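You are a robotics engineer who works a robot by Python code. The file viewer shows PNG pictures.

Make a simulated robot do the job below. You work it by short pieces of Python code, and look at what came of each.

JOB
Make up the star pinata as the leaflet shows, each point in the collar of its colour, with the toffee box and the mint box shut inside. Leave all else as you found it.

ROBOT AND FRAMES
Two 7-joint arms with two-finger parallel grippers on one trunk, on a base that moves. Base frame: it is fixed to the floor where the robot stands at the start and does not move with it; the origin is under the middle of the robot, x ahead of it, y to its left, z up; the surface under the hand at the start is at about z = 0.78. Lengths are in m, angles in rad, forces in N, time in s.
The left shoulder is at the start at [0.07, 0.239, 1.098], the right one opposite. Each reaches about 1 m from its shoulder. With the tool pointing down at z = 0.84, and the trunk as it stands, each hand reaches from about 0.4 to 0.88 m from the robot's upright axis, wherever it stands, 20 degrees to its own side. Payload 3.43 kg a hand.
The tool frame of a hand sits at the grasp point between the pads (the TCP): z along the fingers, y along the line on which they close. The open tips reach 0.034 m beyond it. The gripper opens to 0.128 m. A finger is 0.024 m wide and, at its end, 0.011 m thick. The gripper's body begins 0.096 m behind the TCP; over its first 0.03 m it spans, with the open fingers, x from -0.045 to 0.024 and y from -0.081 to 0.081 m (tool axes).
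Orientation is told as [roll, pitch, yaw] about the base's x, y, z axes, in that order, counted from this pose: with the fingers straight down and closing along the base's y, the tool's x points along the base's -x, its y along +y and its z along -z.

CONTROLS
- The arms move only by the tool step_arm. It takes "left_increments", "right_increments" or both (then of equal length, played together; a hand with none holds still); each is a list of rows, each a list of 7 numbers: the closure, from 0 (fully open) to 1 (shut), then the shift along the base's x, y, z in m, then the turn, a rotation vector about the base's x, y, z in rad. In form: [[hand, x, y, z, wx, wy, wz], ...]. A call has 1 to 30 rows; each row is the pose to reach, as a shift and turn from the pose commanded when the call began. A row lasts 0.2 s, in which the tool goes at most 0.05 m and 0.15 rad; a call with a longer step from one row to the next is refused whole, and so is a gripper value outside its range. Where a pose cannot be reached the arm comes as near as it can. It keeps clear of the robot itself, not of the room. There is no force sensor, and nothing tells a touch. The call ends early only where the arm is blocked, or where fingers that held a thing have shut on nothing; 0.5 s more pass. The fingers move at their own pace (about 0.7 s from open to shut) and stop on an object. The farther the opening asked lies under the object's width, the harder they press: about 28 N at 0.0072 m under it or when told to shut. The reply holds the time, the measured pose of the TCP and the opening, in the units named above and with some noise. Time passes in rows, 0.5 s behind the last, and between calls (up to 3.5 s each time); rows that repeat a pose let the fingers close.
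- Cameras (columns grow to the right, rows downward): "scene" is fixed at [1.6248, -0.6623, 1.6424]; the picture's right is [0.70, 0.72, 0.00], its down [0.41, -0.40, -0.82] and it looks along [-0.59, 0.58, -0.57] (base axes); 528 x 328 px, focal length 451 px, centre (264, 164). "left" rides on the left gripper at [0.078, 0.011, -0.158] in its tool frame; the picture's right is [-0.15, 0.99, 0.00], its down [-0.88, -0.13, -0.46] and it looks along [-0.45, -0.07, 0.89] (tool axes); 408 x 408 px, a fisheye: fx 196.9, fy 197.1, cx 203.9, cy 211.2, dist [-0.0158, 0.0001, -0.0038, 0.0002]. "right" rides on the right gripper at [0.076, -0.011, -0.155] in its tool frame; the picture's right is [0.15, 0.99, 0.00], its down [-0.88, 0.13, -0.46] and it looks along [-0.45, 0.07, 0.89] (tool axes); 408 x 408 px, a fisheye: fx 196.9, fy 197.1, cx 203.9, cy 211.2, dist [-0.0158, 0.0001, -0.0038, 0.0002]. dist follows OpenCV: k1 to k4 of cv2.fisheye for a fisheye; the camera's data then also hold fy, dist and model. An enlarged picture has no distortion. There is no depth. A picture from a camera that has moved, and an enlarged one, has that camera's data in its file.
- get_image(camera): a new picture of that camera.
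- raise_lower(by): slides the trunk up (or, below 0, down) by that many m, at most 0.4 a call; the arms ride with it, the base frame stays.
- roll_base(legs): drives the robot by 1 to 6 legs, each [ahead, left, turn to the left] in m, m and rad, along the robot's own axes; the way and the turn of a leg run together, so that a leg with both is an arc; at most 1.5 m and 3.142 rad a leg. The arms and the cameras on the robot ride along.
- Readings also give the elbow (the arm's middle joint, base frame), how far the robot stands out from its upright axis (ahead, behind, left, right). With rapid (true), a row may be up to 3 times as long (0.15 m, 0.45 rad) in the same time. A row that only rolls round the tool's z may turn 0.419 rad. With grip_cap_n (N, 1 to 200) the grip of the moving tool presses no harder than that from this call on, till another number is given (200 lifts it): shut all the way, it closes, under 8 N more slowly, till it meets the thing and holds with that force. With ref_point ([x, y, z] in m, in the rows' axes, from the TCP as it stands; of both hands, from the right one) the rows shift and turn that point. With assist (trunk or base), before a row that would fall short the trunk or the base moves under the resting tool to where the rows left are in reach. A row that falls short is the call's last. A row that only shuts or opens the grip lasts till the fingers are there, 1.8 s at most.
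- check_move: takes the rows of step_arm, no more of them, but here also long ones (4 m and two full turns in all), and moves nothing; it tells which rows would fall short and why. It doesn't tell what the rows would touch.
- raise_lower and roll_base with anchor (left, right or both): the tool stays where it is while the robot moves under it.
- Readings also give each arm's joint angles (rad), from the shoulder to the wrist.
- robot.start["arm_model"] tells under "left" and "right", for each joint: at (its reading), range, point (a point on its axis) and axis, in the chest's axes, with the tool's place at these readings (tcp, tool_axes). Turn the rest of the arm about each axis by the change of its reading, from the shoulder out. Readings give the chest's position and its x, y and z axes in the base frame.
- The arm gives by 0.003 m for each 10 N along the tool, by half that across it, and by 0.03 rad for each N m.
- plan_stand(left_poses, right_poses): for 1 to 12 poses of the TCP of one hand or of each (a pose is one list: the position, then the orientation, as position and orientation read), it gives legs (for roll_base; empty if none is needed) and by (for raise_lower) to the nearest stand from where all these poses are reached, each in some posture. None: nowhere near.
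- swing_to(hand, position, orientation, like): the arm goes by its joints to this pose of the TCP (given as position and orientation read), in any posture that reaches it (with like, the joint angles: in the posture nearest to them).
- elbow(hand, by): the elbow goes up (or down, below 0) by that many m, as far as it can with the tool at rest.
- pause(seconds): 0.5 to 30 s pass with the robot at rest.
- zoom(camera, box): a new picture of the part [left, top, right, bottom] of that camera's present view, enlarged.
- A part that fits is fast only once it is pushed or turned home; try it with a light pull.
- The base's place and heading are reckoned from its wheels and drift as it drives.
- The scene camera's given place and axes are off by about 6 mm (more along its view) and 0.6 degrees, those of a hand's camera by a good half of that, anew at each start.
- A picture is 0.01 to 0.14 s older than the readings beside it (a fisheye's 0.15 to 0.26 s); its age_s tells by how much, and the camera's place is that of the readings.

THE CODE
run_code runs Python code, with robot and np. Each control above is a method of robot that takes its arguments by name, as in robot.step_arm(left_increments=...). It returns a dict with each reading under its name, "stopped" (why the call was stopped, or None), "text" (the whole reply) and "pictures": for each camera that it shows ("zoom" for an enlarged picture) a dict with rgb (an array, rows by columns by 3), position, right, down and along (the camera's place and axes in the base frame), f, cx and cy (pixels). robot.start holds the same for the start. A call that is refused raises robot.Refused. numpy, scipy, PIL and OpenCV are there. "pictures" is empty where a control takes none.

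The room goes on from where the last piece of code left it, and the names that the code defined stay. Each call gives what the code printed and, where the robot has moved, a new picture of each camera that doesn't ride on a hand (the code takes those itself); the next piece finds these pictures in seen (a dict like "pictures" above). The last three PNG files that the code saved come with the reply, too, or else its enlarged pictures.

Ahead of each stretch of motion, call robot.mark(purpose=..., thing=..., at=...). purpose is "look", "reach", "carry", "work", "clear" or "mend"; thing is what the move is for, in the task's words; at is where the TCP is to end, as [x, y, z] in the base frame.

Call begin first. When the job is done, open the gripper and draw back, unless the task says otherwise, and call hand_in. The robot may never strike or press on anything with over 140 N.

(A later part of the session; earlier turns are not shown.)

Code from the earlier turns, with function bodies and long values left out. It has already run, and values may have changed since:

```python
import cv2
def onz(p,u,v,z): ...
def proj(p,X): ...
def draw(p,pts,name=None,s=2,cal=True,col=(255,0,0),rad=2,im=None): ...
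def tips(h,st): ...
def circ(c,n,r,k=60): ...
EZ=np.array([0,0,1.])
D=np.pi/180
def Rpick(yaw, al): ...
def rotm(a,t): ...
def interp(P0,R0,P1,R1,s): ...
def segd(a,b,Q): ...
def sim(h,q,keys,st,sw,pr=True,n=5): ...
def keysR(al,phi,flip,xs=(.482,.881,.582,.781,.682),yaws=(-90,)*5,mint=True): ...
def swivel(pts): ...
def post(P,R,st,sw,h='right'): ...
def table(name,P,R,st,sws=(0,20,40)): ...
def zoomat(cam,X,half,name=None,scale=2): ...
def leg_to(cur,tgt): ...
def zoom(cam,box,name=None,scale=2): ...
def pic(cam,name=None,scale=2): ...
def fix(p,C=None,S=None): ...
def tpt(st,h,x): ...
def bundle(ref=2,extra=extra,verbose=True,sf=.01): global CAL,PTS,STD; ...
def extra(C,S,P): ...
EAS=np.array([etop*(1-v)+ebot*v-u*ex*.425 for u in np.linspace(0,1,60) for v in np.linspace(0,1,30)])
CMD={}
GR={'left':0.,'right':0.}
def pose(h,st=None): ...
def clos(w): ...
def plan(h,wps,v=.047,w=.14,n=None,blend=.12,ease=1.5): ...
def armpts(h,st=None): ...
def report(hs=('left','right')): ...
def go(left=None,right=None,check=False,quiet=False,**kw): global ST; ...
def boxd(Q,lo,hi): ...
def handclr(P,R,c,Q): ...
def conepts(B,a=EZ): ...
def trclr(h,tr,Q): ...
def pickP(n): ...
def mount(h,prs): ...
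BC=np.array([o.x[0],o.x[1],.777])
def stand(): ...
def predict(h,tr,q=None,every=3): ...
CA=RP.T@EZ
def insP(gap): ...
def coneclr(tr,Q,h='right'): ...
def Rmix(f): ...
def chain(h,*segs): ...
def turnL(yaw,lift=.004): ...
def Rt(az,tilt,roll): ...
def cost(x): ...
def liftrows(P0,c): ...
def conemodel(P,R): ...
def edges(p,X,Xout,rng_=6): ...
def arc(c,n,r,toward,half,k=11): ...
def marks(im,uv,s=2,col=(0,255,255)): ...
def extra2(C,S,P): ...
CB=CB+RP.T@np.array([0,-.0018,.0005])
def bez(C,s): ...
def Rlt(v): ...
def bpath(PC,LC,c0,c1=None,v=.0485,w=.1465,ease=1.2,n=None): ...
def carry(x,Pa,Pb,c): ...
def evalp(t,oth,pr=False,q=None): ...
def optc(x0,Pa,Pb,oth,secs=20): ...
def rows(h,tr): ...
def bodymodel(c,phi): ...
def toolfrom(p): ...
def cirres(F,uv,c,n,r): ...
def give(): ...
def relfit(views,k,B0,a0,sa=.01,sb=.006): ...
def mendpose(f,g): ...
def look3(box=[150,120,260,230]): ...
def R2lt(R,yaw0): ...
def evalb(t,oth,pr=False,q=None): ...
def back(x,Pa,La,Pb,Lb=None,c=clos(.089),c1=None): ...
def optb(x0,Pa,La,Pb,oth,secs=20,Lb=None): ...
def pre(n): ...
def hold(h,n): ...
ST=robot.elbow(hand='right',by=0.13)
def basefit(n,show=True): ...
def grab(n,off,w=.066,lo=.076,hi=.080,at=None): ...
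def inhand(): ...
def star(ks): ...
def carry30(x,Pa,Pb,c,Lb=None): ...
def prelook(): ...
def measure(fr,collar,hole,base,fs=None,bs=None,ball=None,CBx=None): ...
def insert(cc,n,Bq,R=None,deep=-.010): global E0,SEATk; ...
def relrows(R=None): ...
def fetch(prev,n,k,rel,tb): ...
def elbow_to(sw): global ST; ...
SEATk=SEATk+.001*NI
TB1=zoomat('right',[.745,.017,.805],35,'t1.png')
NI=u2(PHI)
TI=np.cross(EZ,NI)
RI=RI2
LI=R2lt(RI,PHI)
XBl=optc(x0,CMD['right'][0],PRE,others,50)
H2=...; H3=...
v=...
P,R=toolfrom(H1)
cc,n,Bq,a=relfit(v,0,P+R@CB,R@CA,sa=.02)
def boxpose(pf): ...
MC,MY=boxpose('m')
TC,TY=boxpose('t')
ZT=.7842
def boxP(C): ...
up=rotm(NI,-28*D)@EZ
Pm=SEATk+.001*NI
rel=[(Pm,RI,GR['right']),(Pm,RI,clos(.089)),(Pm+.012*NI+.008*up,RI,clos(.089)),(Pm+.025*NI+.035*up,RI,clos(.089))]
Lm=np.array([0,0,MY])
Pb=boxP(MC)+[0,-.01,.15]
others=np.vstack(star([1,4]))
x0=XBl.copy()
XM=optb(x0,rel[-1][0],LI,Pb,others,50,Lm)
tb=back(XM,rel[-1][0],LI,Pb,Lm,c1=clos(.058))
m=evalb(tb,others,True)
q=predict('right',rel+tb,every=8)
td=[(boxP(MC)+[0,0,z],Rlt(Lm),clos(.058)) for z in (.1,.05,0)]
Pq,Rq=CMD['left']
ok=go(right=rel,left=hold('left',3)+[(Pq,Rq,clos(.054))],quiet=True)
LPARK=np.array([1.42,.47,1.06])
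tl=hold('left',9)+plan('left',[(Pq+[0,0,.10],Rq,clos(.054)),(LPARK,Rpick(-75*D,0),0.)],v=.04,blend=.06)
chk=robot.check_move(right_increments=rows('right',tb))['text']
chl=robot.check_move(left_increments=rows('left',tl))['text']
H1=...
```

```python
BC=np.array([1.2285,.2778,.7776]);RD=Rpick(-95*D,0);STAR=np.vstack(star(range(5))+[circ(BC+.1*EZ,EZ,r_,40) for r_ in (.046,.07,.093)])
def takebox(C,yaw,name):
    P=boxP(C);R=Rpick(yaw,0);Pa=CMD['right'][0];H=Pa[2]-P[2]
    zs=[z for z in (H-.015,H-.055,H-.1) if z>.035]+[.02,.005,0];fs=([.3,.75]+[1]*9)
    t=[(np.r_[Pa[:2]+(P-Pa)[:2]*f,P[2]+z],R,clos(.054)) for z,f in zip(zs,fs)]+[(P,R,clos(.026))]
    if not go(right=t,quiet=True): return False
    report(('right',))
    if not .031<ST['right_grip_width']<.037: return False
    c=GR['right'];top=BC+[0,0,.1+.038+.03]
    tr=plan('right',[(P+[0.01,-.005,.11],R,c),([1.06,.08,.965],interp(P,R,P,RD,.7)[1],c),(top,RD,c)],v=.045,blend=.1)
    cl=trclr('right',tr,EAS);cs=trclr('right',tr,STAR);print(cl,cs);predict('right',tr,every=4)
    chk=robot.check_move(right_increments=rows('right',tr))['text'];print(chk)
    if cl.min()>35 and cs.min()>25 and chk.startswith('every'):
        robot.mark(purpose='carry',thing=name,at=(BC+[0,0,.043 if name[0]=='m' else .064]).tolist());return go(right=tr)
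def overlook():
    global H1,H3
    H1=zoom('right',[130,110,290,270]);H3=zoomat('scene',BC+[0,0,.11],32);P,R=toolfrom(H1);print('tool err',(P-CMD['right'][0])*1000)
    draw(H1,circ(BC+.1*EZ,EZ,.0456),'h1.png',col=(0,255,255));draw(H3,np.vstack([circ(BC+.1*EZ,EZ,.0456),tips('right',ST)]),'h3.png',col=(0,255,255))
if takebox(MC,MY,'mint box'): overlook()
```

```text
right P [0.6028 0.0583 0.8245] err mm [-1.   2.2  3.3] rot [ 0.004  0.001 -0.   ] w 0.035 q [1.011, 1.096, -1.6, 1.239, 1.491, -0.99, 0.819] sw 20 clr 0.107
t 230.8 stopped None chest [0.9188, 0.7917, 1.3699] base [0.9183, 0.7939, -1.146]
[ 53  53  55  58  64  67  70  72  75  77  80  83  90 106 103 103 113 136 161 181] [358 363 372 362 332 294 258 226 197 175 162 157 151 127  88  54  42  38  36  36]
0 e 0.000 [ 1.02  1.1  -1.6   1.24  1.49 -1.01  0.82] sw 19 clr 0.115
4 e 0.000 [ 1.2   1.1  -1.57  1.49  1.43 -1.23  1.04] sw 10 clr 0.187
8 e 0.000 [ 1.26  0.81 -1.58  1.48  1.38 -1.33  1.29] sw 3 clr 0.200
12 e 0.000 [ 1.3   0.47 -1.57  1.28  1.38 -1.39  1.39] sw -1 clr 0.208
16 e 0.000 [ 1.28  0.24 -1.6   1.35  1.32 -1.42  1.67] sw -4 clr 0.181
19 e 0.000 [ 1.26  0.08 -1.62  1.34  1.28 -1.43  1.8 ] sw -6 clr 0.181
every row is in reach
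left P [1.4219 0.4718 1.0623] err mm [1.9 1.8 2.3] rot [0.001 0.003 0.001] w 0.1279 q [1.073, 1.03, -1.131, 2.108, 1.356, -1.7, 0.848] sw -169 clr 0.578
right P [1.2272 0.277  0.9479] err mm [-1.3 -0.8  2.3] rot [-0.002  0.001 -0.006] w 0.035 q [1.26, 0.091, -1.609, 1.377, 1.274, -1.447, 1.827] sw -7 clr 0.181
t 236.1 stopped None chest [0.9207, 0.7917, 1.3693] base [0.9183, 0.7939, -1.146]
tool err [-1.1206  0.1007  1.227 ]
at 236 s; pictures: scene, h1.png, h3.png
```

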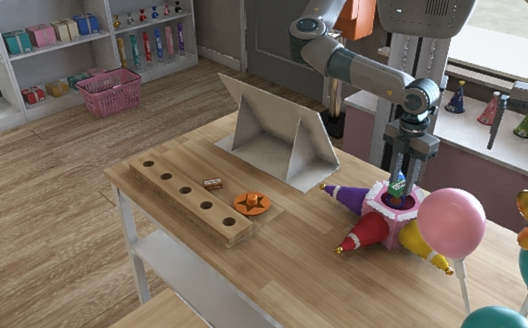

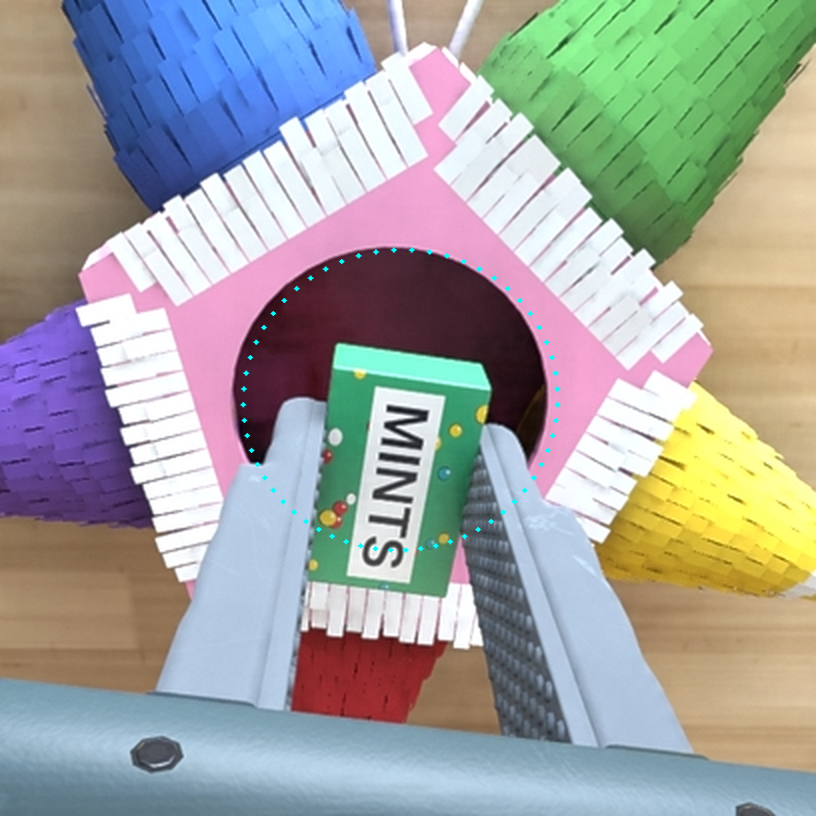

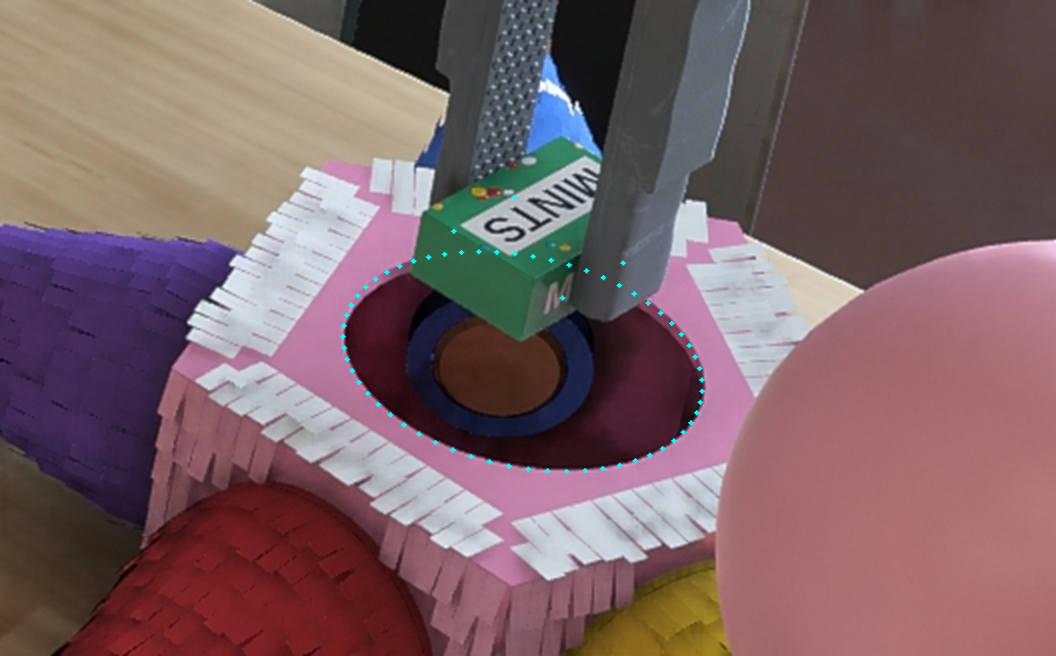

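```python
def putbox(z,name,shift):
    Pa=CMD['right'][0];P=np.r_[Pa[:2]+shift,z];c=GR['right'];H=Pa[2]-z
    t=[(P+[0,0,h],RD,c) for h in [x for x in (H-.012,H-.04,H-.07,H-.1) if x>.015]+[.008,0]]+[(P,RD,clos(.043))]
    if not go(right=t,quiet=True): return False
    report(('right',));robot.mark(purpose='clear',thing=name,at=[P[0],P[1],.95]);return P
def nextreach(P,Pb,Rb,w,name,at):
    c=GR['right'];t=plan('right',[(np.r_[P[:2],.965],RD,c),([1.06,.08,.975],interp(P,RD,P,Rb,.4)[1],clos(w)),(Pb,Rb,clos(w))],v=.045,blend=.06)
    cl=trclr('right',t,EAS);cs=trclr('right',t,STAR);print(cl,cs);predict('right',t,every=6)
    chk=robot.check_move(right_increments=rows('right',t))['text'];print(chk)
    if cl.min()>35 and cs.min()>=2 and chk.startswith('every'):
        k=next(i for i,a in enumerate(t) if a[0][2]>.93)+1
        robot.mark(purpose='reach',thing=name,at=list(map(float,at)));return go(right=t)
P=putbox(.8228,'mint box',[-.0015,0])
if P is not False:
    zoom('right',[130,110,290,270],'h0.png',1.5)
    if nextreach(P,boxP(TC)+[0,0,.1],Rpick(TY,0),.054,'toffee box',boxP(TC)):
        predict('right',[(boxP(TC)+[0,0,z],Rpick(TY,0),0) for z in (.05,0)])
        H1=zoomat('right',TC,55);draw(H1,[PTS['t'+s] for s in('_nr','_nl','_fl','_fr')],'h1.png');print((toolfrom(H1)[0]-CMD['right'][0])*1000)
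        H3=zoomat('scene',BC+[0,0,.09],32);draw(H3,circ(BC+.1*EZ,EZ,.0456),'h3.png',col=(0,255,255))
```

```text
right P [1.2254 0.2811 0.8235] err mm [-1.6  3.3  0.7] rot [0.001 0.005 0.004] w 0.0427 q [1.107, 0.026, -1.698, 1.145, 1.187, -1.269, 1.716] sw -7 clr 0.115
t 238.1 stopped None chest [0.9205, 0.7921, 1.3697] base [0.9183, 0.7939, -1.146]
[189 186 186 180 158 135 114 103 103 111 104  94  93  94  96  99 103 106] [  5   5  10  25  50  56  57  66  96 131 155 163 178 192 213 240 271 298]
0 e 0.000 [ 1.12  0.03 -1.69  1.15  1.2  -1.28  1.71] sw -7 clr 0.120
6 e 0.000 [ 1.3   0.3  -1.58  1.37  1.34 -1.43  1.68] sw -4 clr 0.195
12 e 0.000 [ 1.27  0.68 -1.56  1.35  1.38 -1.35  1.46] sw 1 clr 0.205
17 e 0.000 [ 1.19  0.93 -1.54  1.28  1.43 -1.25  1.27] sw 7 clr 0.187
every row is in reach
left P [1.4204 0.4717 1.0627] err mm [0.4 1.7 2.7] rot [0.001 0.002 0.001] w 0.1279 q [1.087, 1.033, -1.147, 2.107, 1.361, -1.689, 0.848] sw -169 clr 0.576
right P [0.7452 0.0177 0.9232] err mm [-1.   2.4  2. ] rot [-0.     0.004 -0.002] w 0.0521 q [1.204, 0.949, -1.545, 1.323, 1.422, -1.251, 1.295] sw 7 clr 0.189
t 243.0 stopped None chest [0.9194, 0.7898, 1.3683] base [0.9183, 0.7939, -1.146]
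0 e 0.000 [ 1.13  0.89 -1.56  1.2   1.42 -1.17  1.25] sw 9 clr 0.155
1 e 0.000 [ 1.06  0.82 -1.56  1.08  1.43 -1.09  1.19] sw 10 clr 0.123
[-0.2686  1.8346  0.5232]
at 243 s; pictures: scene, h0.png, h1.png, h3.png
```

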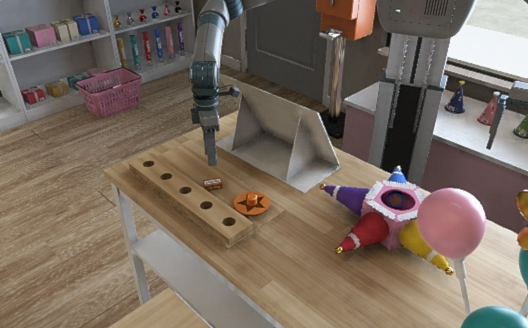

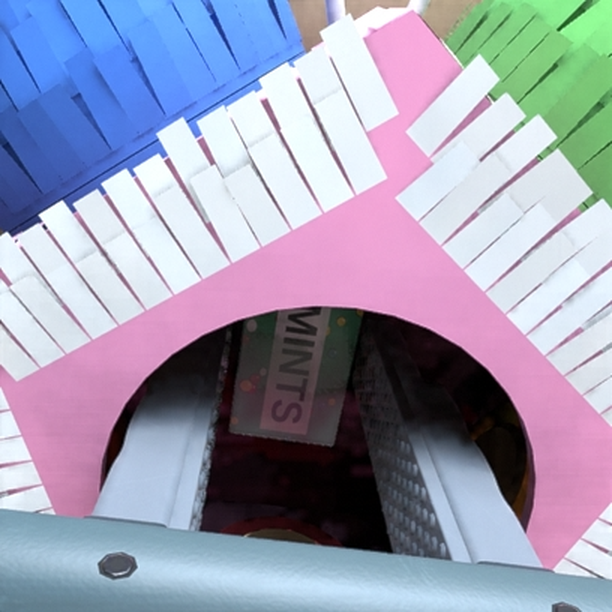

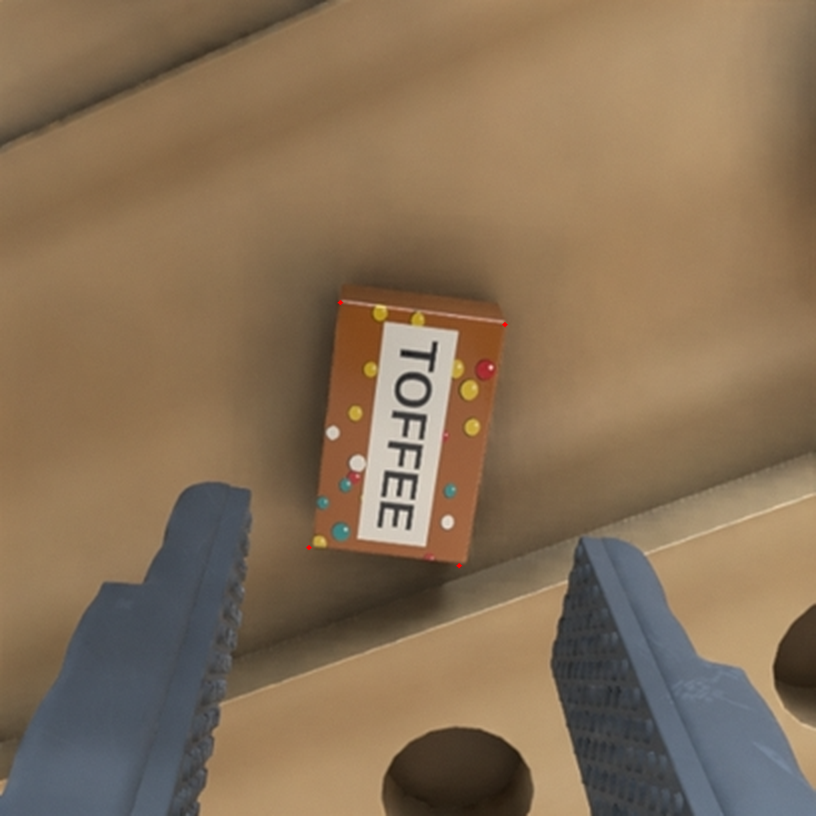

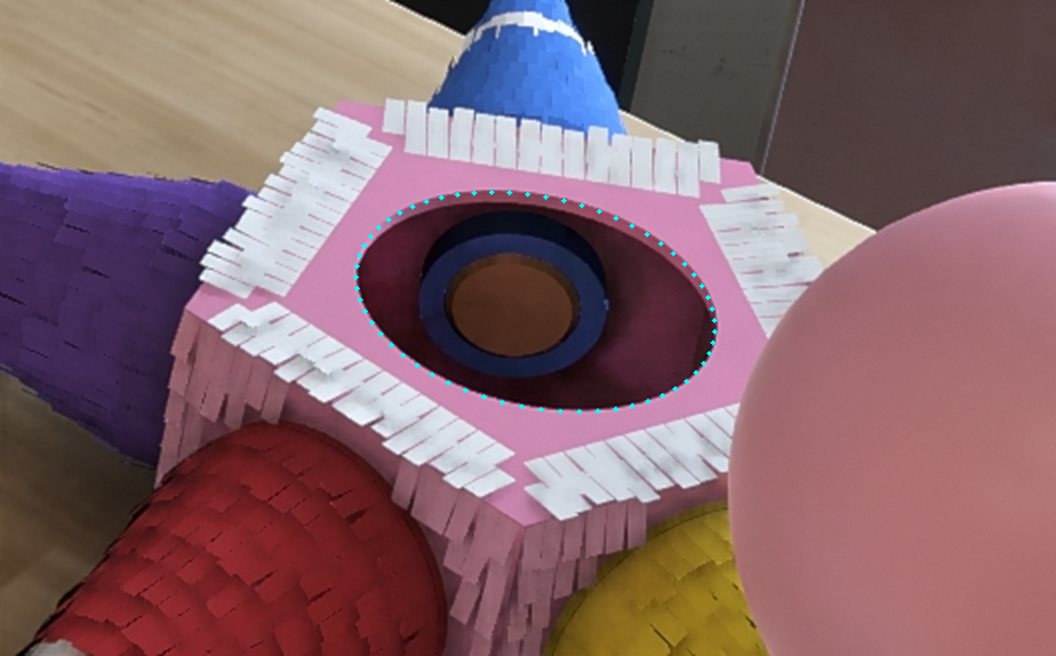

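```python
if takebox(TC,TY,'toffee box'): overlook()
```

```text
right P [0.745  0.0169 0.8236] err mm [-1.2  1.6  2.4] rot [ 0.002  0.004 -0.002] w 0.0352 q [1.054, 0.836, -1.531, 1.11, 1.401, -1.11, 1.208] sw 9 clr 0.123
t 244.8 stopped None chest [0.9195, 0.7898, 1.3683] base [0.9183, 0.7939, -1.146]
[108 108 109 109 105 101  96  93  92  99 110 102 102 114 136 160 181] [254 266 288 278 247 217 193 175 161 152 127  88  54  42  38  36  36]
0 e 0.000 [ 1.07  0.84 -1.53  1.12  1.41 -1.13  1.21] sw 9 clr 0.130
4 e 0.000 [ 1.23  0.82 -1.52  1.34  1.39 -1.32  1.37] sw 3 clr 0.197
8 e 0.000 [ 1.28  0.54 -1.54  1.3   1.36 -1.39  1.46] sw -2 clr 0.205
12 e 0.000 [ 1.28  0.3  -1.57  1.35  1.32 -1.43  1.64] sw -5 clr 0.183
16 e 0.000 [ 1.25  0.08 -1.6   1.35  1.27 -1.45  1.81] sw -8 clr 0.177
every row is in reach
left P [1.4216 0.4719 1.0624] err mm [1.6 1.9 2.4] rot [0.001 0.003 0.001] w 0.1279 q [1.084, 1.031, -1.148, 2.108, 1.358, -1.688, 0.85] sw -169 clr 0.578
right P [1.2261 0.2782 0.9457] err mm [-2.4  0.4  0.1] rot [-0.003 -0.003  0.   ] w 0.0347 q [1.26, 0.093, -1.616, 1.377, 1.274, -1.436, 1.82] sw -7 clr 0.182
t 249.5 stopped None chest [0.9224, 0.7917, 1.3703] base [0.9183, 0.7939, -1.146]
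tool err [-1.3436  1.2899  0.4039]
at 250 s; pictures: scene, h1.png, h3.png
```

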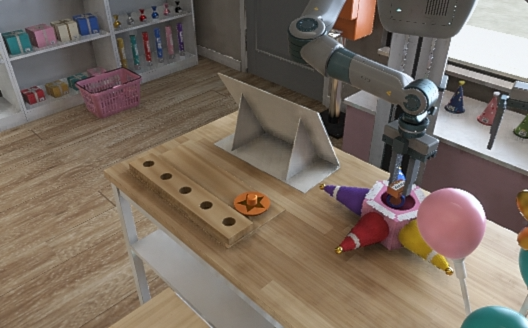

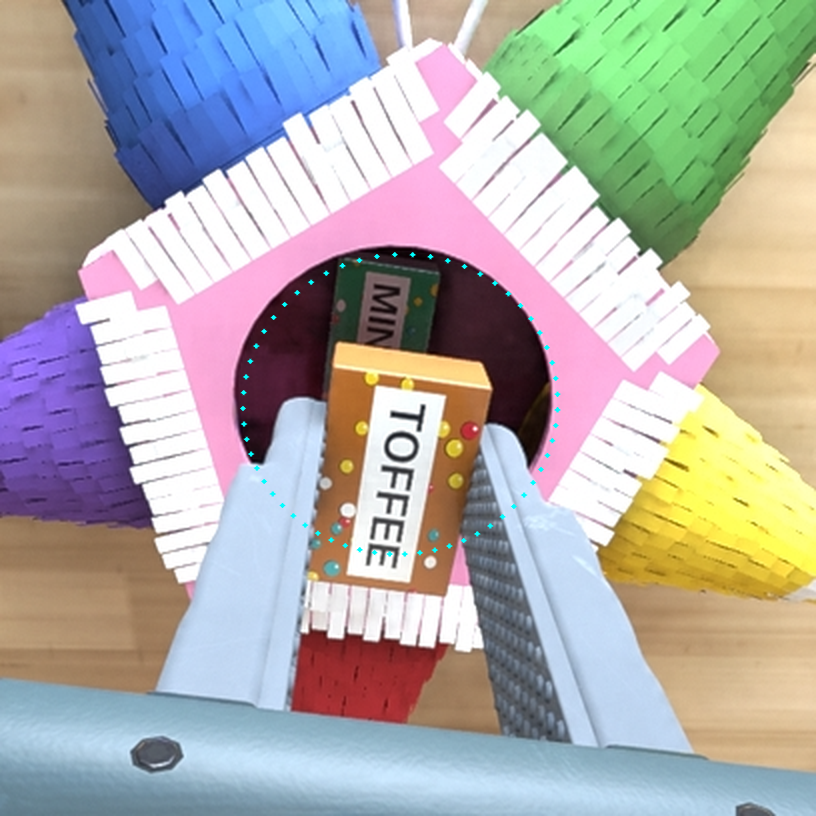

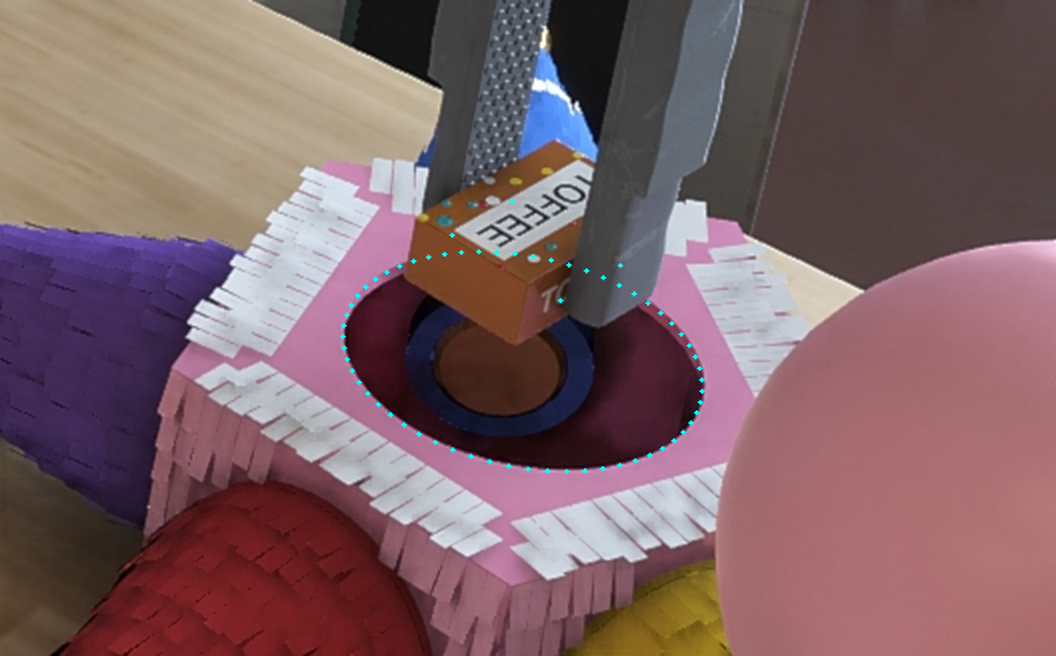

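```python
print(PTS['knob'],[PTS[n] for n in('st1','st2','st3','st4')],[np.arctan2(*(PTS[n]-PTS['knob'])[1::-1])/D for n in('st1','st2','st3','st4')])
LIDP=np.array([*PTS['knob'][:2],.8003+.0025+.034])+[.001,-.0018,-.001]
P=putbox(.845,'toffee box',[-.001,0])
if P is not False:
    zoom('right',[130,110,290,270],'h0.png',1.5)
    if nextreach(P,LIDP+[0,0,.075],RD,.05,'lid',LIDP):
        predict('right',[(LIDP+[0,0,z],RD,0) for z in (.04,0)])
        H1=zoomat('right',PTS['knob']-[0,0,.02],60);LC=np.array([*PTS['knob'][:2],.8003]);draw(H1,np.vstack([circ(LC,EZ,.051),circ(PTS['knob'],EZ,.0115,20)]),'h1.png',col=(0,255,255));print((toolfrom(H1)[0]-CMD['right'][0])*1000)
        H3=zoomat('scene',LC+[0,0,.02],32);draw(H3,circ(LC,EZ,.051),'h3.png',col=(0,255,255))
```

```text
[0.9012 0.0439 0.8234] [array([0.8593, 0.0605, 0.8006]), array([0.9044, 0.0897, 0.8006]), array([0.9457, 0.0553, 0.8   ]), array([0.9263, 0.0052, 0.8005])] [np.float64(158.32997479607945), np.float64(85.92942404483188), np.float64(14.46277295885736), np.float64(-57.01267617253839)]
right P [1.2272 0.2802 0.8476] err mm [-0.3  2.4  2.6] rot [0.003 0.003 0.002] w 0.0429 q [1.133, 0.044, -1.677, 1.199, 1.197, -1.307, 1.74] sw -7 clr 0.125
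t 251.3 stopped None chest [0.9225, 0.7919, 1.3701] base [0.9183, 0.7939, -1.146]
[188 187 186 171 146 122 107 105 112 103  88  86  87  90] [  5   6  11  40  55  57  59  79 112 144 159 162 167 177]
0 e 0.000 [ 1.14  0.05 -1.67  1.2   1.21 -1.32  1.74] sw -7 clr 0.130
6 e 0.000 [ 1.3   0.33 -1.58  1.36  1.35 -1.43  1.56] sw -4 clr 0.197
12 e 0.000 [ 1.23  0.67 -1.58  1.28  1.37 -1.29  1.15] sw 3 clr 0.183
13 e 0.000 [ 1.22  0.69 -1.58  1.28  1.37 -1.28  1.13] sw 3 clr 0.180
every row is in reach
left P [1.4212 0.4715 1.0624] err mm [1.2 1.5 2.4] rot [0.001 0.002 0.001] w 0.1279 q [1.084, 1.033, -1.148, 2.107, 1.358, -1.688, 0.848] sw -169 clr 0.577
right P [0.8992 0.0422 0.9125] err mm [-3.   0.1  1.7] rot [ 0.001 -0.003  0.001] w 0.0489 q [1.23, 0.703, -1.583, 1.307, 1.375, -1.274, 1.145] sw 3 clr 0.182
t 254.6 stopped None chest [0.9203, 0.7905, 1.3694] base [0.9183, 0.7939, -1.146]
0 e 0.000 [ 1.18  0.66 -1.59  1.22  1.36 -1.22  1.11] sw 4 clr 0.158
1 e 0.000 [ 1.13  0.62 -1.6   1.13  1.35 -1.16  1.07] sw 5 clr 0.132
[-1.7504  1.1006  0.9246]
at 255 s; pictures: scene, h0.png, h1.png, h3.png
```

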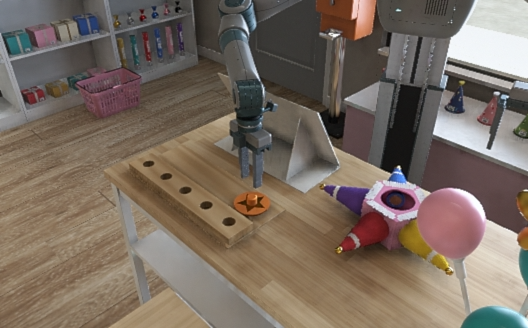

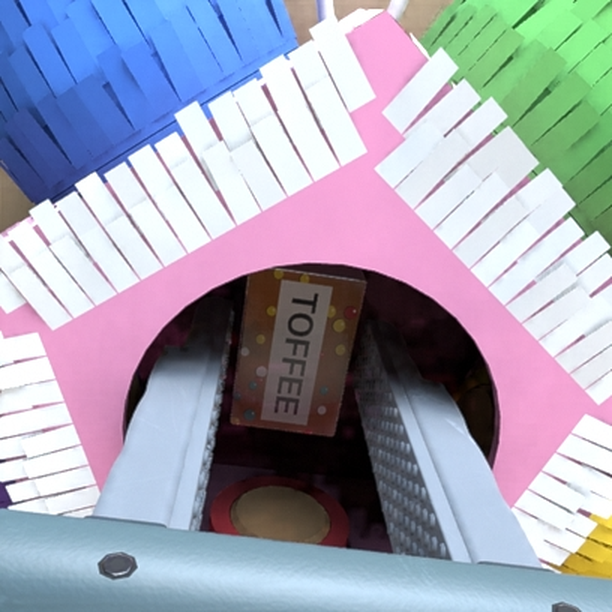

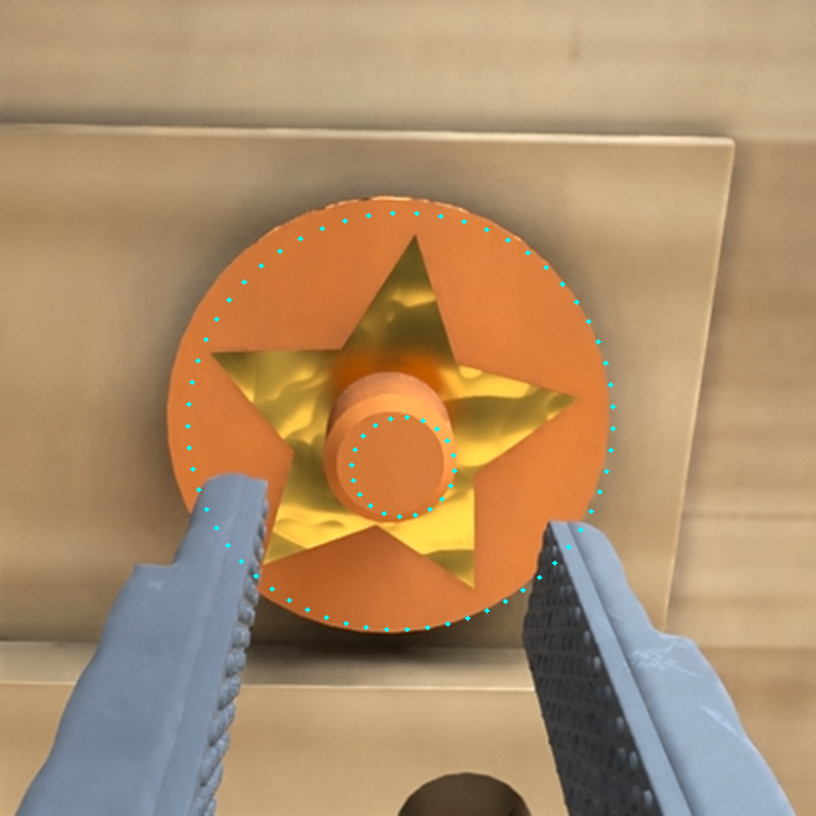

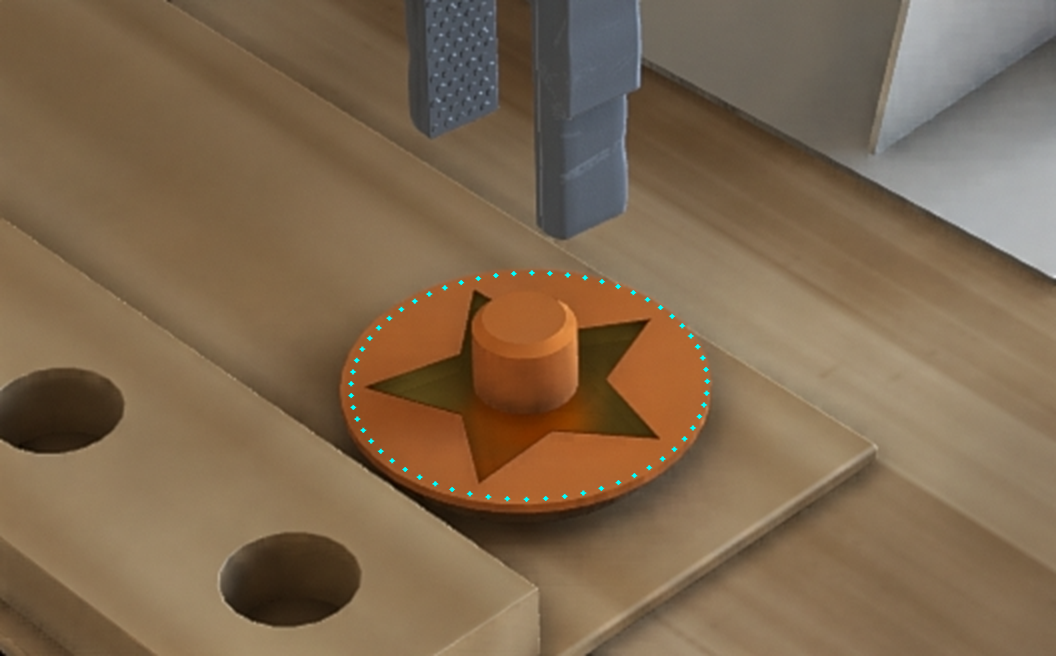

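```python
print(CMD['right'],GR,LIDP,RD,BC)
report()
p=pic('right','a.png'); s=pic('scene','b.png')
```

```text
(array([0.9022, 0.0421, 0.9108]), array([[ 0.0872,  0.9962,  0.    ],
       [ 0.9962, -0.0872,  0.    ],
       [ 0.    ,  0.    , -1.    ]])) {'left': np.float64(0.0), 'right': np.float64(0.609375)} [0.9022 0.0421 0.8358] [[ 0.0872  0.9962 -0.    ]
 [ 0.9962 -0.0872 -0.    ]
 [ 0.      0.     -1.    ]] [1.2285 0.2778 0.7776]
left P [1.4212 0.4715 1.0624] err mm [1.2 1.5 2.4] rot [0.001 0.002 0.001] w 0.1279 q [1.084, 1.033, -1.148, 2.107, 1.358, -1.688, 0.848] sw -169 clr 0.577
right P [0.8992 0.0422 0.9125] err mm [-3.   0.1  1.7] rot [ 0.001 -0.003  0.001] w 0.0489 q [1.23, 0.703, -1.583, 1.307, 1.375, -1.274, 1.145] sw 3 clr 0.182
t 254.6 stopped None chest [0.9203, 0.7905, 1.3694] base [0.9183, 0.7939, -1.146]
at 255 s; pictures: a.png, b.png
```

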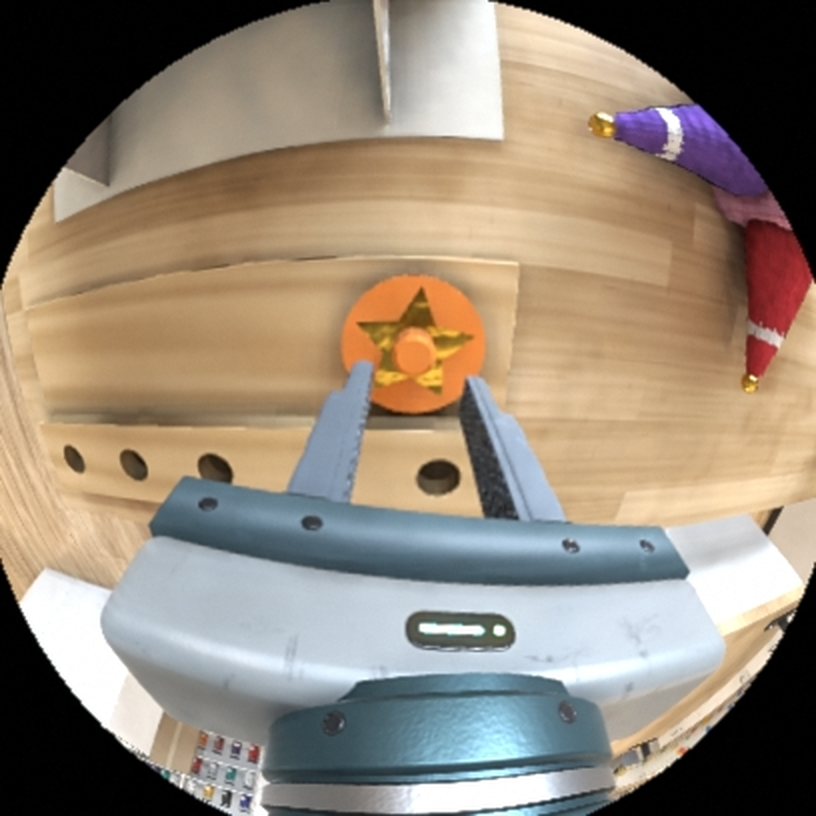

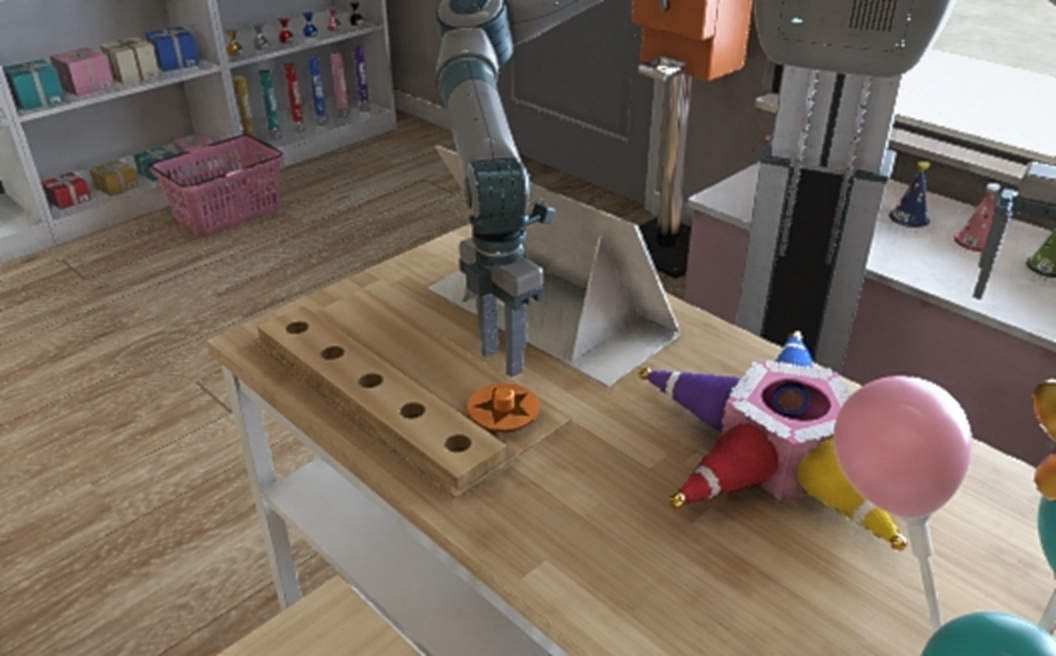

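```python
robot.mark(purpose='reach',thing='lid',at=[float(x) for x in LIDP])
tr=plan('right',[(LIDP,RD,GR['right'])],n=5)
tr+= [(LIDP,RD,1.0)]
go(right=tr,grip_cap_n=200)
G1=zoom('right',[110,110,310,310],'g1.png'); G3=zoomat('scene',LIDP-0.02*EZ,28,'g3.png')
```

```text
left P [1.421  0.4716 1.0631] err mm [1.  1.6 3.1] rot [0.001 0.002 0.001] w 0.1279 q [1.084, 1.033, -1.148, 2.107, 1.36, -1.688, 0.848] sw -169 clr 0.577
right P [0.8997 0.0425 0.8376] err mm [-2.5  0.4  1.8] rot [0.003 0.001 0.001] w 0.0285 q [1.122, 0.632, -1.578, 1.154, 1.34, -1.178, 1.079] sw 4 clr 0.131
t 256.9 stopped None chest [0.9201, 0.7905, 1.3694] base [0.9183, 0.7939, -1.146]
at 257 s; pictures: scene, g1.png, g3.png
```

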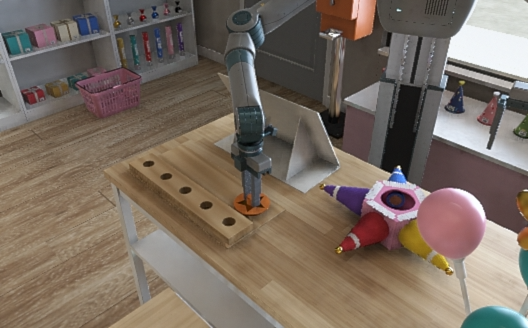

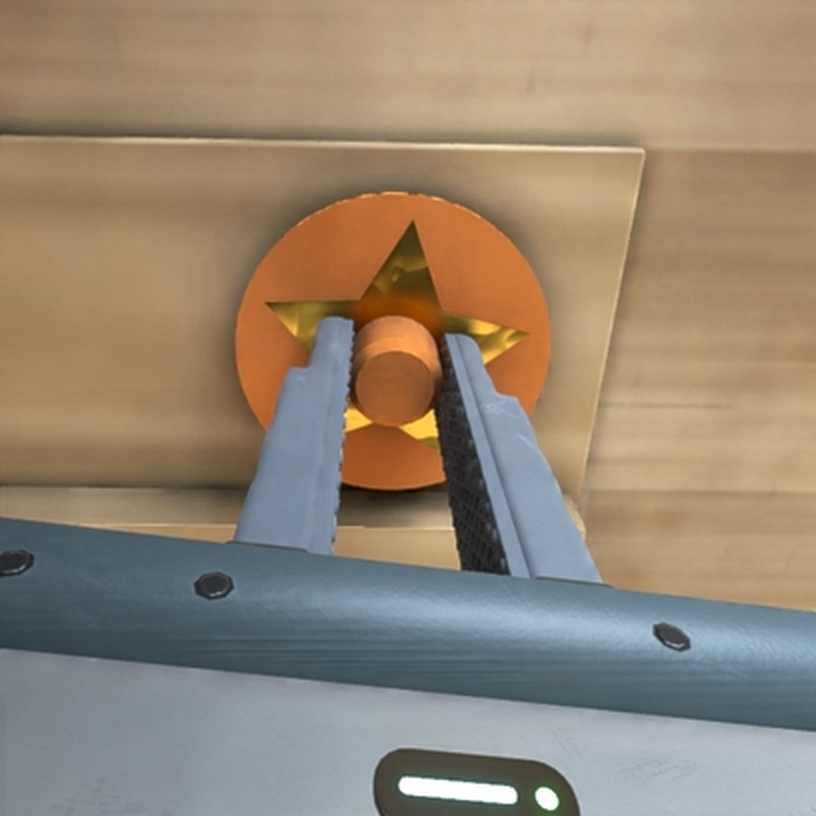

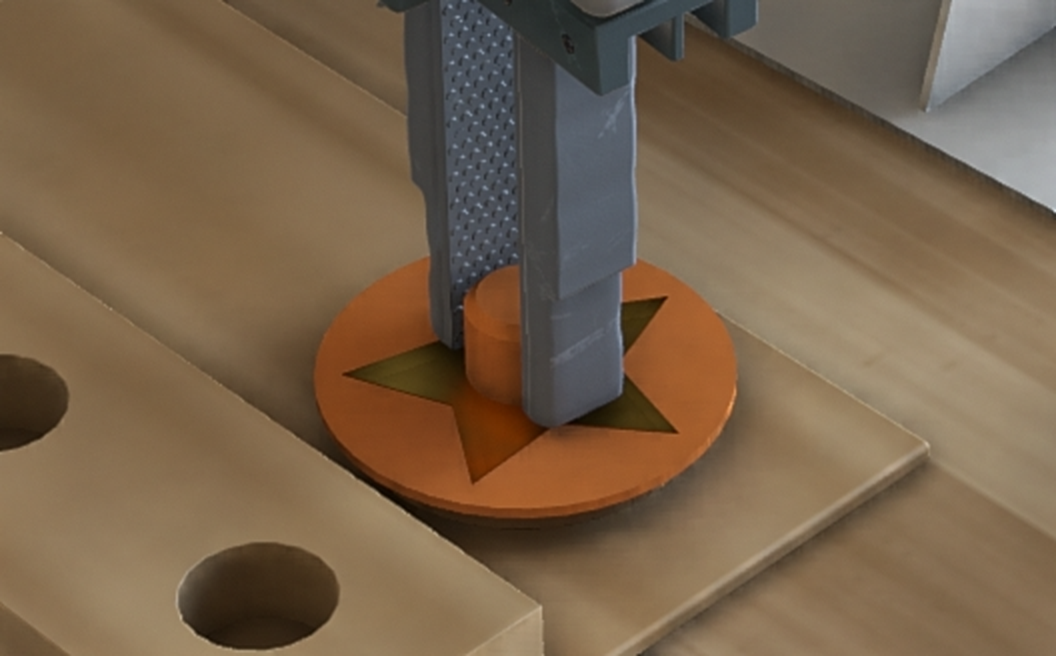

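```python
H1old,H3old=H1,H3
PH=np.r_[BC[:2]+[-.001,0],.96]
tr=plan('right',[(LIDP+[0.003,0,.075],RD,1.),([1.06,.10,.97],RD,1.),(PH+[0,0,.008],RD,1.),(PH,RD,1.)],blend=.1)
print(np.round([t[0] for t in tr],3)); predict('right',tr); print(trclr('right',tr,EAS),trclr('right',tr,STAR))
robot.mark(purpose='carry',thing='lid',at=[float(PH[0]),float(PH[1]),.9165])
go(right=tr)
H1=zoom('right',[110,90,310,290]);H3=zoomat('scene',BC+[0,0,.115],32);P,R=toolfrom(H1);print('tool err',(P-CMD['right'][0])*1000)
draw(H1,circ(BC+.1*EZ,EZ,.0456),'h1.png',col=(0,255,255));draw(H3,np.vstack([circ(BC+.1*EZ,EZ,.0456),tips('right',ST)]),'h3.png',col=(0,255,255))
draw(H1old,circ(BC+.1*EZ,EZ,.0456),'h0.png',col=(0,255,255));
```

```text
[[0.903 0.042 0.85 ]
 [0.91  0.044 0.889]
 [0.931 0.052 0.917]
 [0.966 0.065 0.934]
 [1.004 0.079 0.948]
 [1.041 0.095 0.961]
 [1.074 0.118 0.968]
 [1.105 0.148 0.969]
 [1.134 0.179 0.969]
 [1.164 0.21  0.969]
 [1.194 0.242 0.968]
 [1.222 0.272 0.967]
 [1.228 0.278 0.96 ]]
0 e 0.000 [ 1.13  0.63 -1.58  1.16  1.34 -1.19  1.09] sw 4 clr 0.139
3 e 0.000 [ 1.25  0.6  -1.56  1.32  1.36 -1.34  1.26] sw 0 clr 0.190
6 e 0.000 [ 1.3   0.42 -1.56  1.35  1.35 -1.42  1.45] sw -3 clr 0.202
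9 e 0.000 [ 1.29  0.25 -1.58  1.41  1.31 -1.45  1.69] sw -5 clr 0.189
12 e 0.000 [ 1.26  0.09 -1.6   1.37  1.28 -1.46  1.82] sw -7 clr 0.187
[ 91  89  84  79  76  80  98  95  97 112 138 164 184] [173 180 171 156 148 144 126  91  64  57  57  56  56]
left P [1.4211 0.4715 1.063 ] err mm [1.1 1.5 3. ] rot [0.001 0.002 0.001] w 0.1279 q [1.087, 1.031, -1.147, 2.108, 1.361, -1.691, 0.852] sw -169 clr 0.577
right P [1.2244 0.2772 0.9608] err mm [-3.1 -0.6  0.8] rot [0.003 0.001 0.001] w 0.0285 q [1.279, 0.105, -1.604, 1.403, 1.295, -1.457, 1.831] sw -7 clr 0.189
t 260.1 stopped None chest [0.9207, 0.7913, 1.3691] base [0.9182, 0.7939, -1.146]
tool err [-2.6895  1.1466  0.9324]
at 260 s; pictures: scene, h1.png, h3.png, h0.png
```

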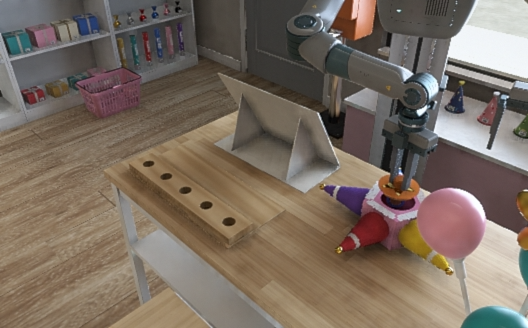

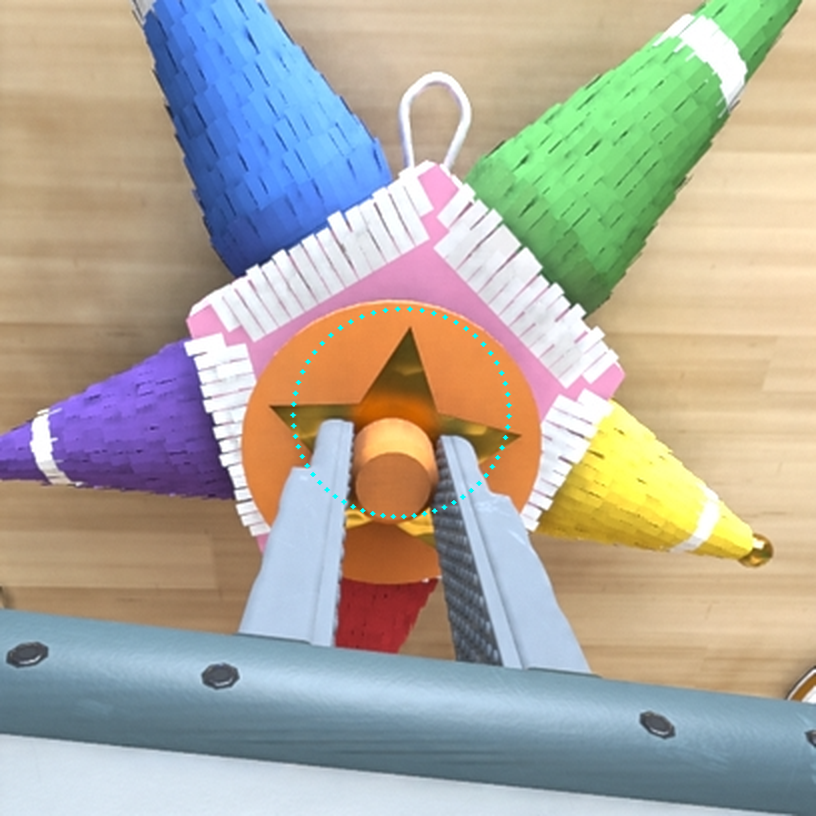

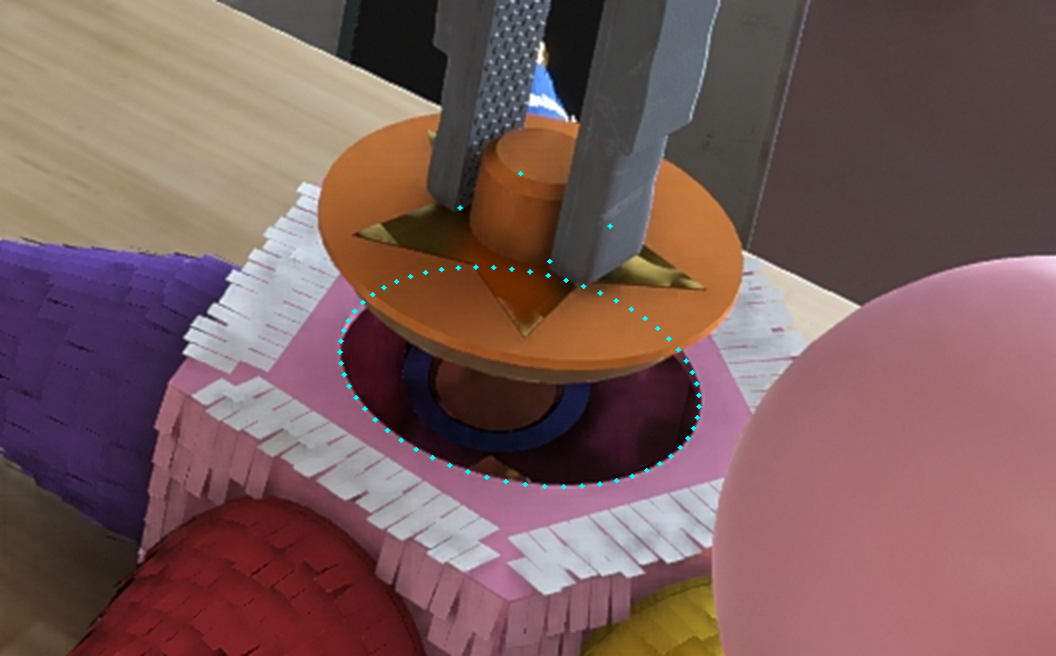

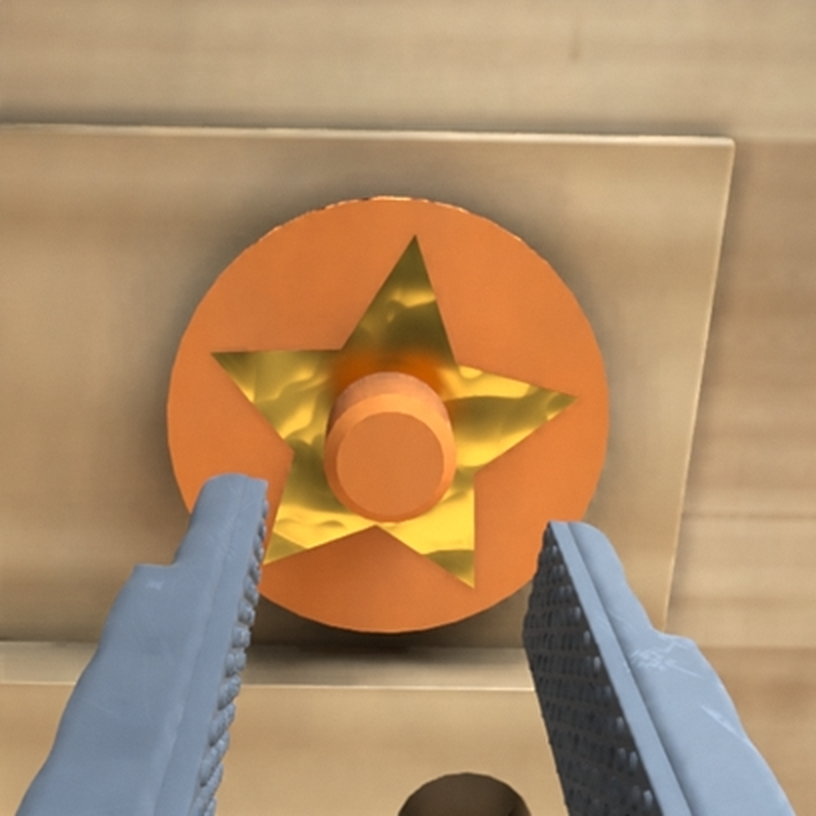

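```python
from scipy.optimize import least_squares
def rimfit(p,c0,z,r=.053,test=None,span=.008,k=120):
    q=fix(p);img=np.asarray(p['rgb']).astype(np.float32);pts=[]
    for a in np.linspace(0,2*np.pi,k,endpoint=False):
        rr=np.linspace(r-span,r+span,81);X=np.c_[c0[0]+rr*np.cos(a),c0[1]+rr*np.sin(a),np.full(81,z)]
        uv=(proj(q,X)-.5).astype(np.float32);col=cv2.remap(img,uv[None,:,0],uv[None,:,1],cv2.INTER_LINEAR)[0]
        m=test(col)
        if m[:15].all() and not m[-10:].any():
            i=np.argmin(m);pts.append((X[i]+X[i-1])/2)
    pts=np.array(pts)
    f=least_squares(lambda x:np.hypot(pts[:,0]-x[0],pts[:,1]-x[1])-x[2],[c0[0],c0[1],r],loss='cauchy',f_scale=.0003)
    return f.x,len(pts),np.median(np.abs(f.fun))*1000,pts
def orange(col):
    h=cv2.cvtColor(col[None].astype(np.uint8),cv2.COLOR_RGB2HSV)[0];return (h[:,0]>5)&(h[:,0]<20)&(h[:,1]>110)&(h[:,2]>60)
for z in (.921,.9235,.926):
    for nm,p in (('right',H1),('scene',H3)):
        x,n,e,pts=rimfit(p,PH[:2]-[.002,0],z,test=orange,span=.007);print(z,nm,np.round((x[:2]-BC[:2])*1000,1),round(x[2]*1000,1),n,round(e,2))
Z=zoom('right',[145,120,275,250],'z1.png',3)
q=fix(H1)
for nm,pp in (('outer',[(438,163),(186,314),(625,372)]),):
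    X=np.array([onz(q,u/2,v/2,.8776) for u,v in pp]);print(nm,np.round((X-BC)*1000,1),np.linalg.norm((X-BC)[:,:2],axis=1))
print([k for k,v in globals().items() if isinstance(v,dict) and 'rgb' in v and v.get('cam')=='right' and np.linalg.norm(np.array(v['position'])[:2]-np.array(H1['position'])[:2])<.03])
```

```text
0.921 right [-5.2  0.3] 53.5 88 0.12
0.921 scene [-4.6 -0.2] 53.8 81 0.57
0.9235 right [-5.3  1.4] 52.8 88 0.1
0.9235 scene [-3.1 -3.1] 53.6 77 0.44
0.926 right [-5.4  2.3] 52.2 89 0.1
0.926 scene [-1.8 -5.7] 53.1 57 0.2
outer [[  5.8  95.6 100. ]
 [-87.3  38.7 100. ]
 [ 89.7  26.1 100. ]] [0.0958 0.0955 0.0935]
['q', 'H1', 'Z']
at 260 s; pictures: z1.png
```

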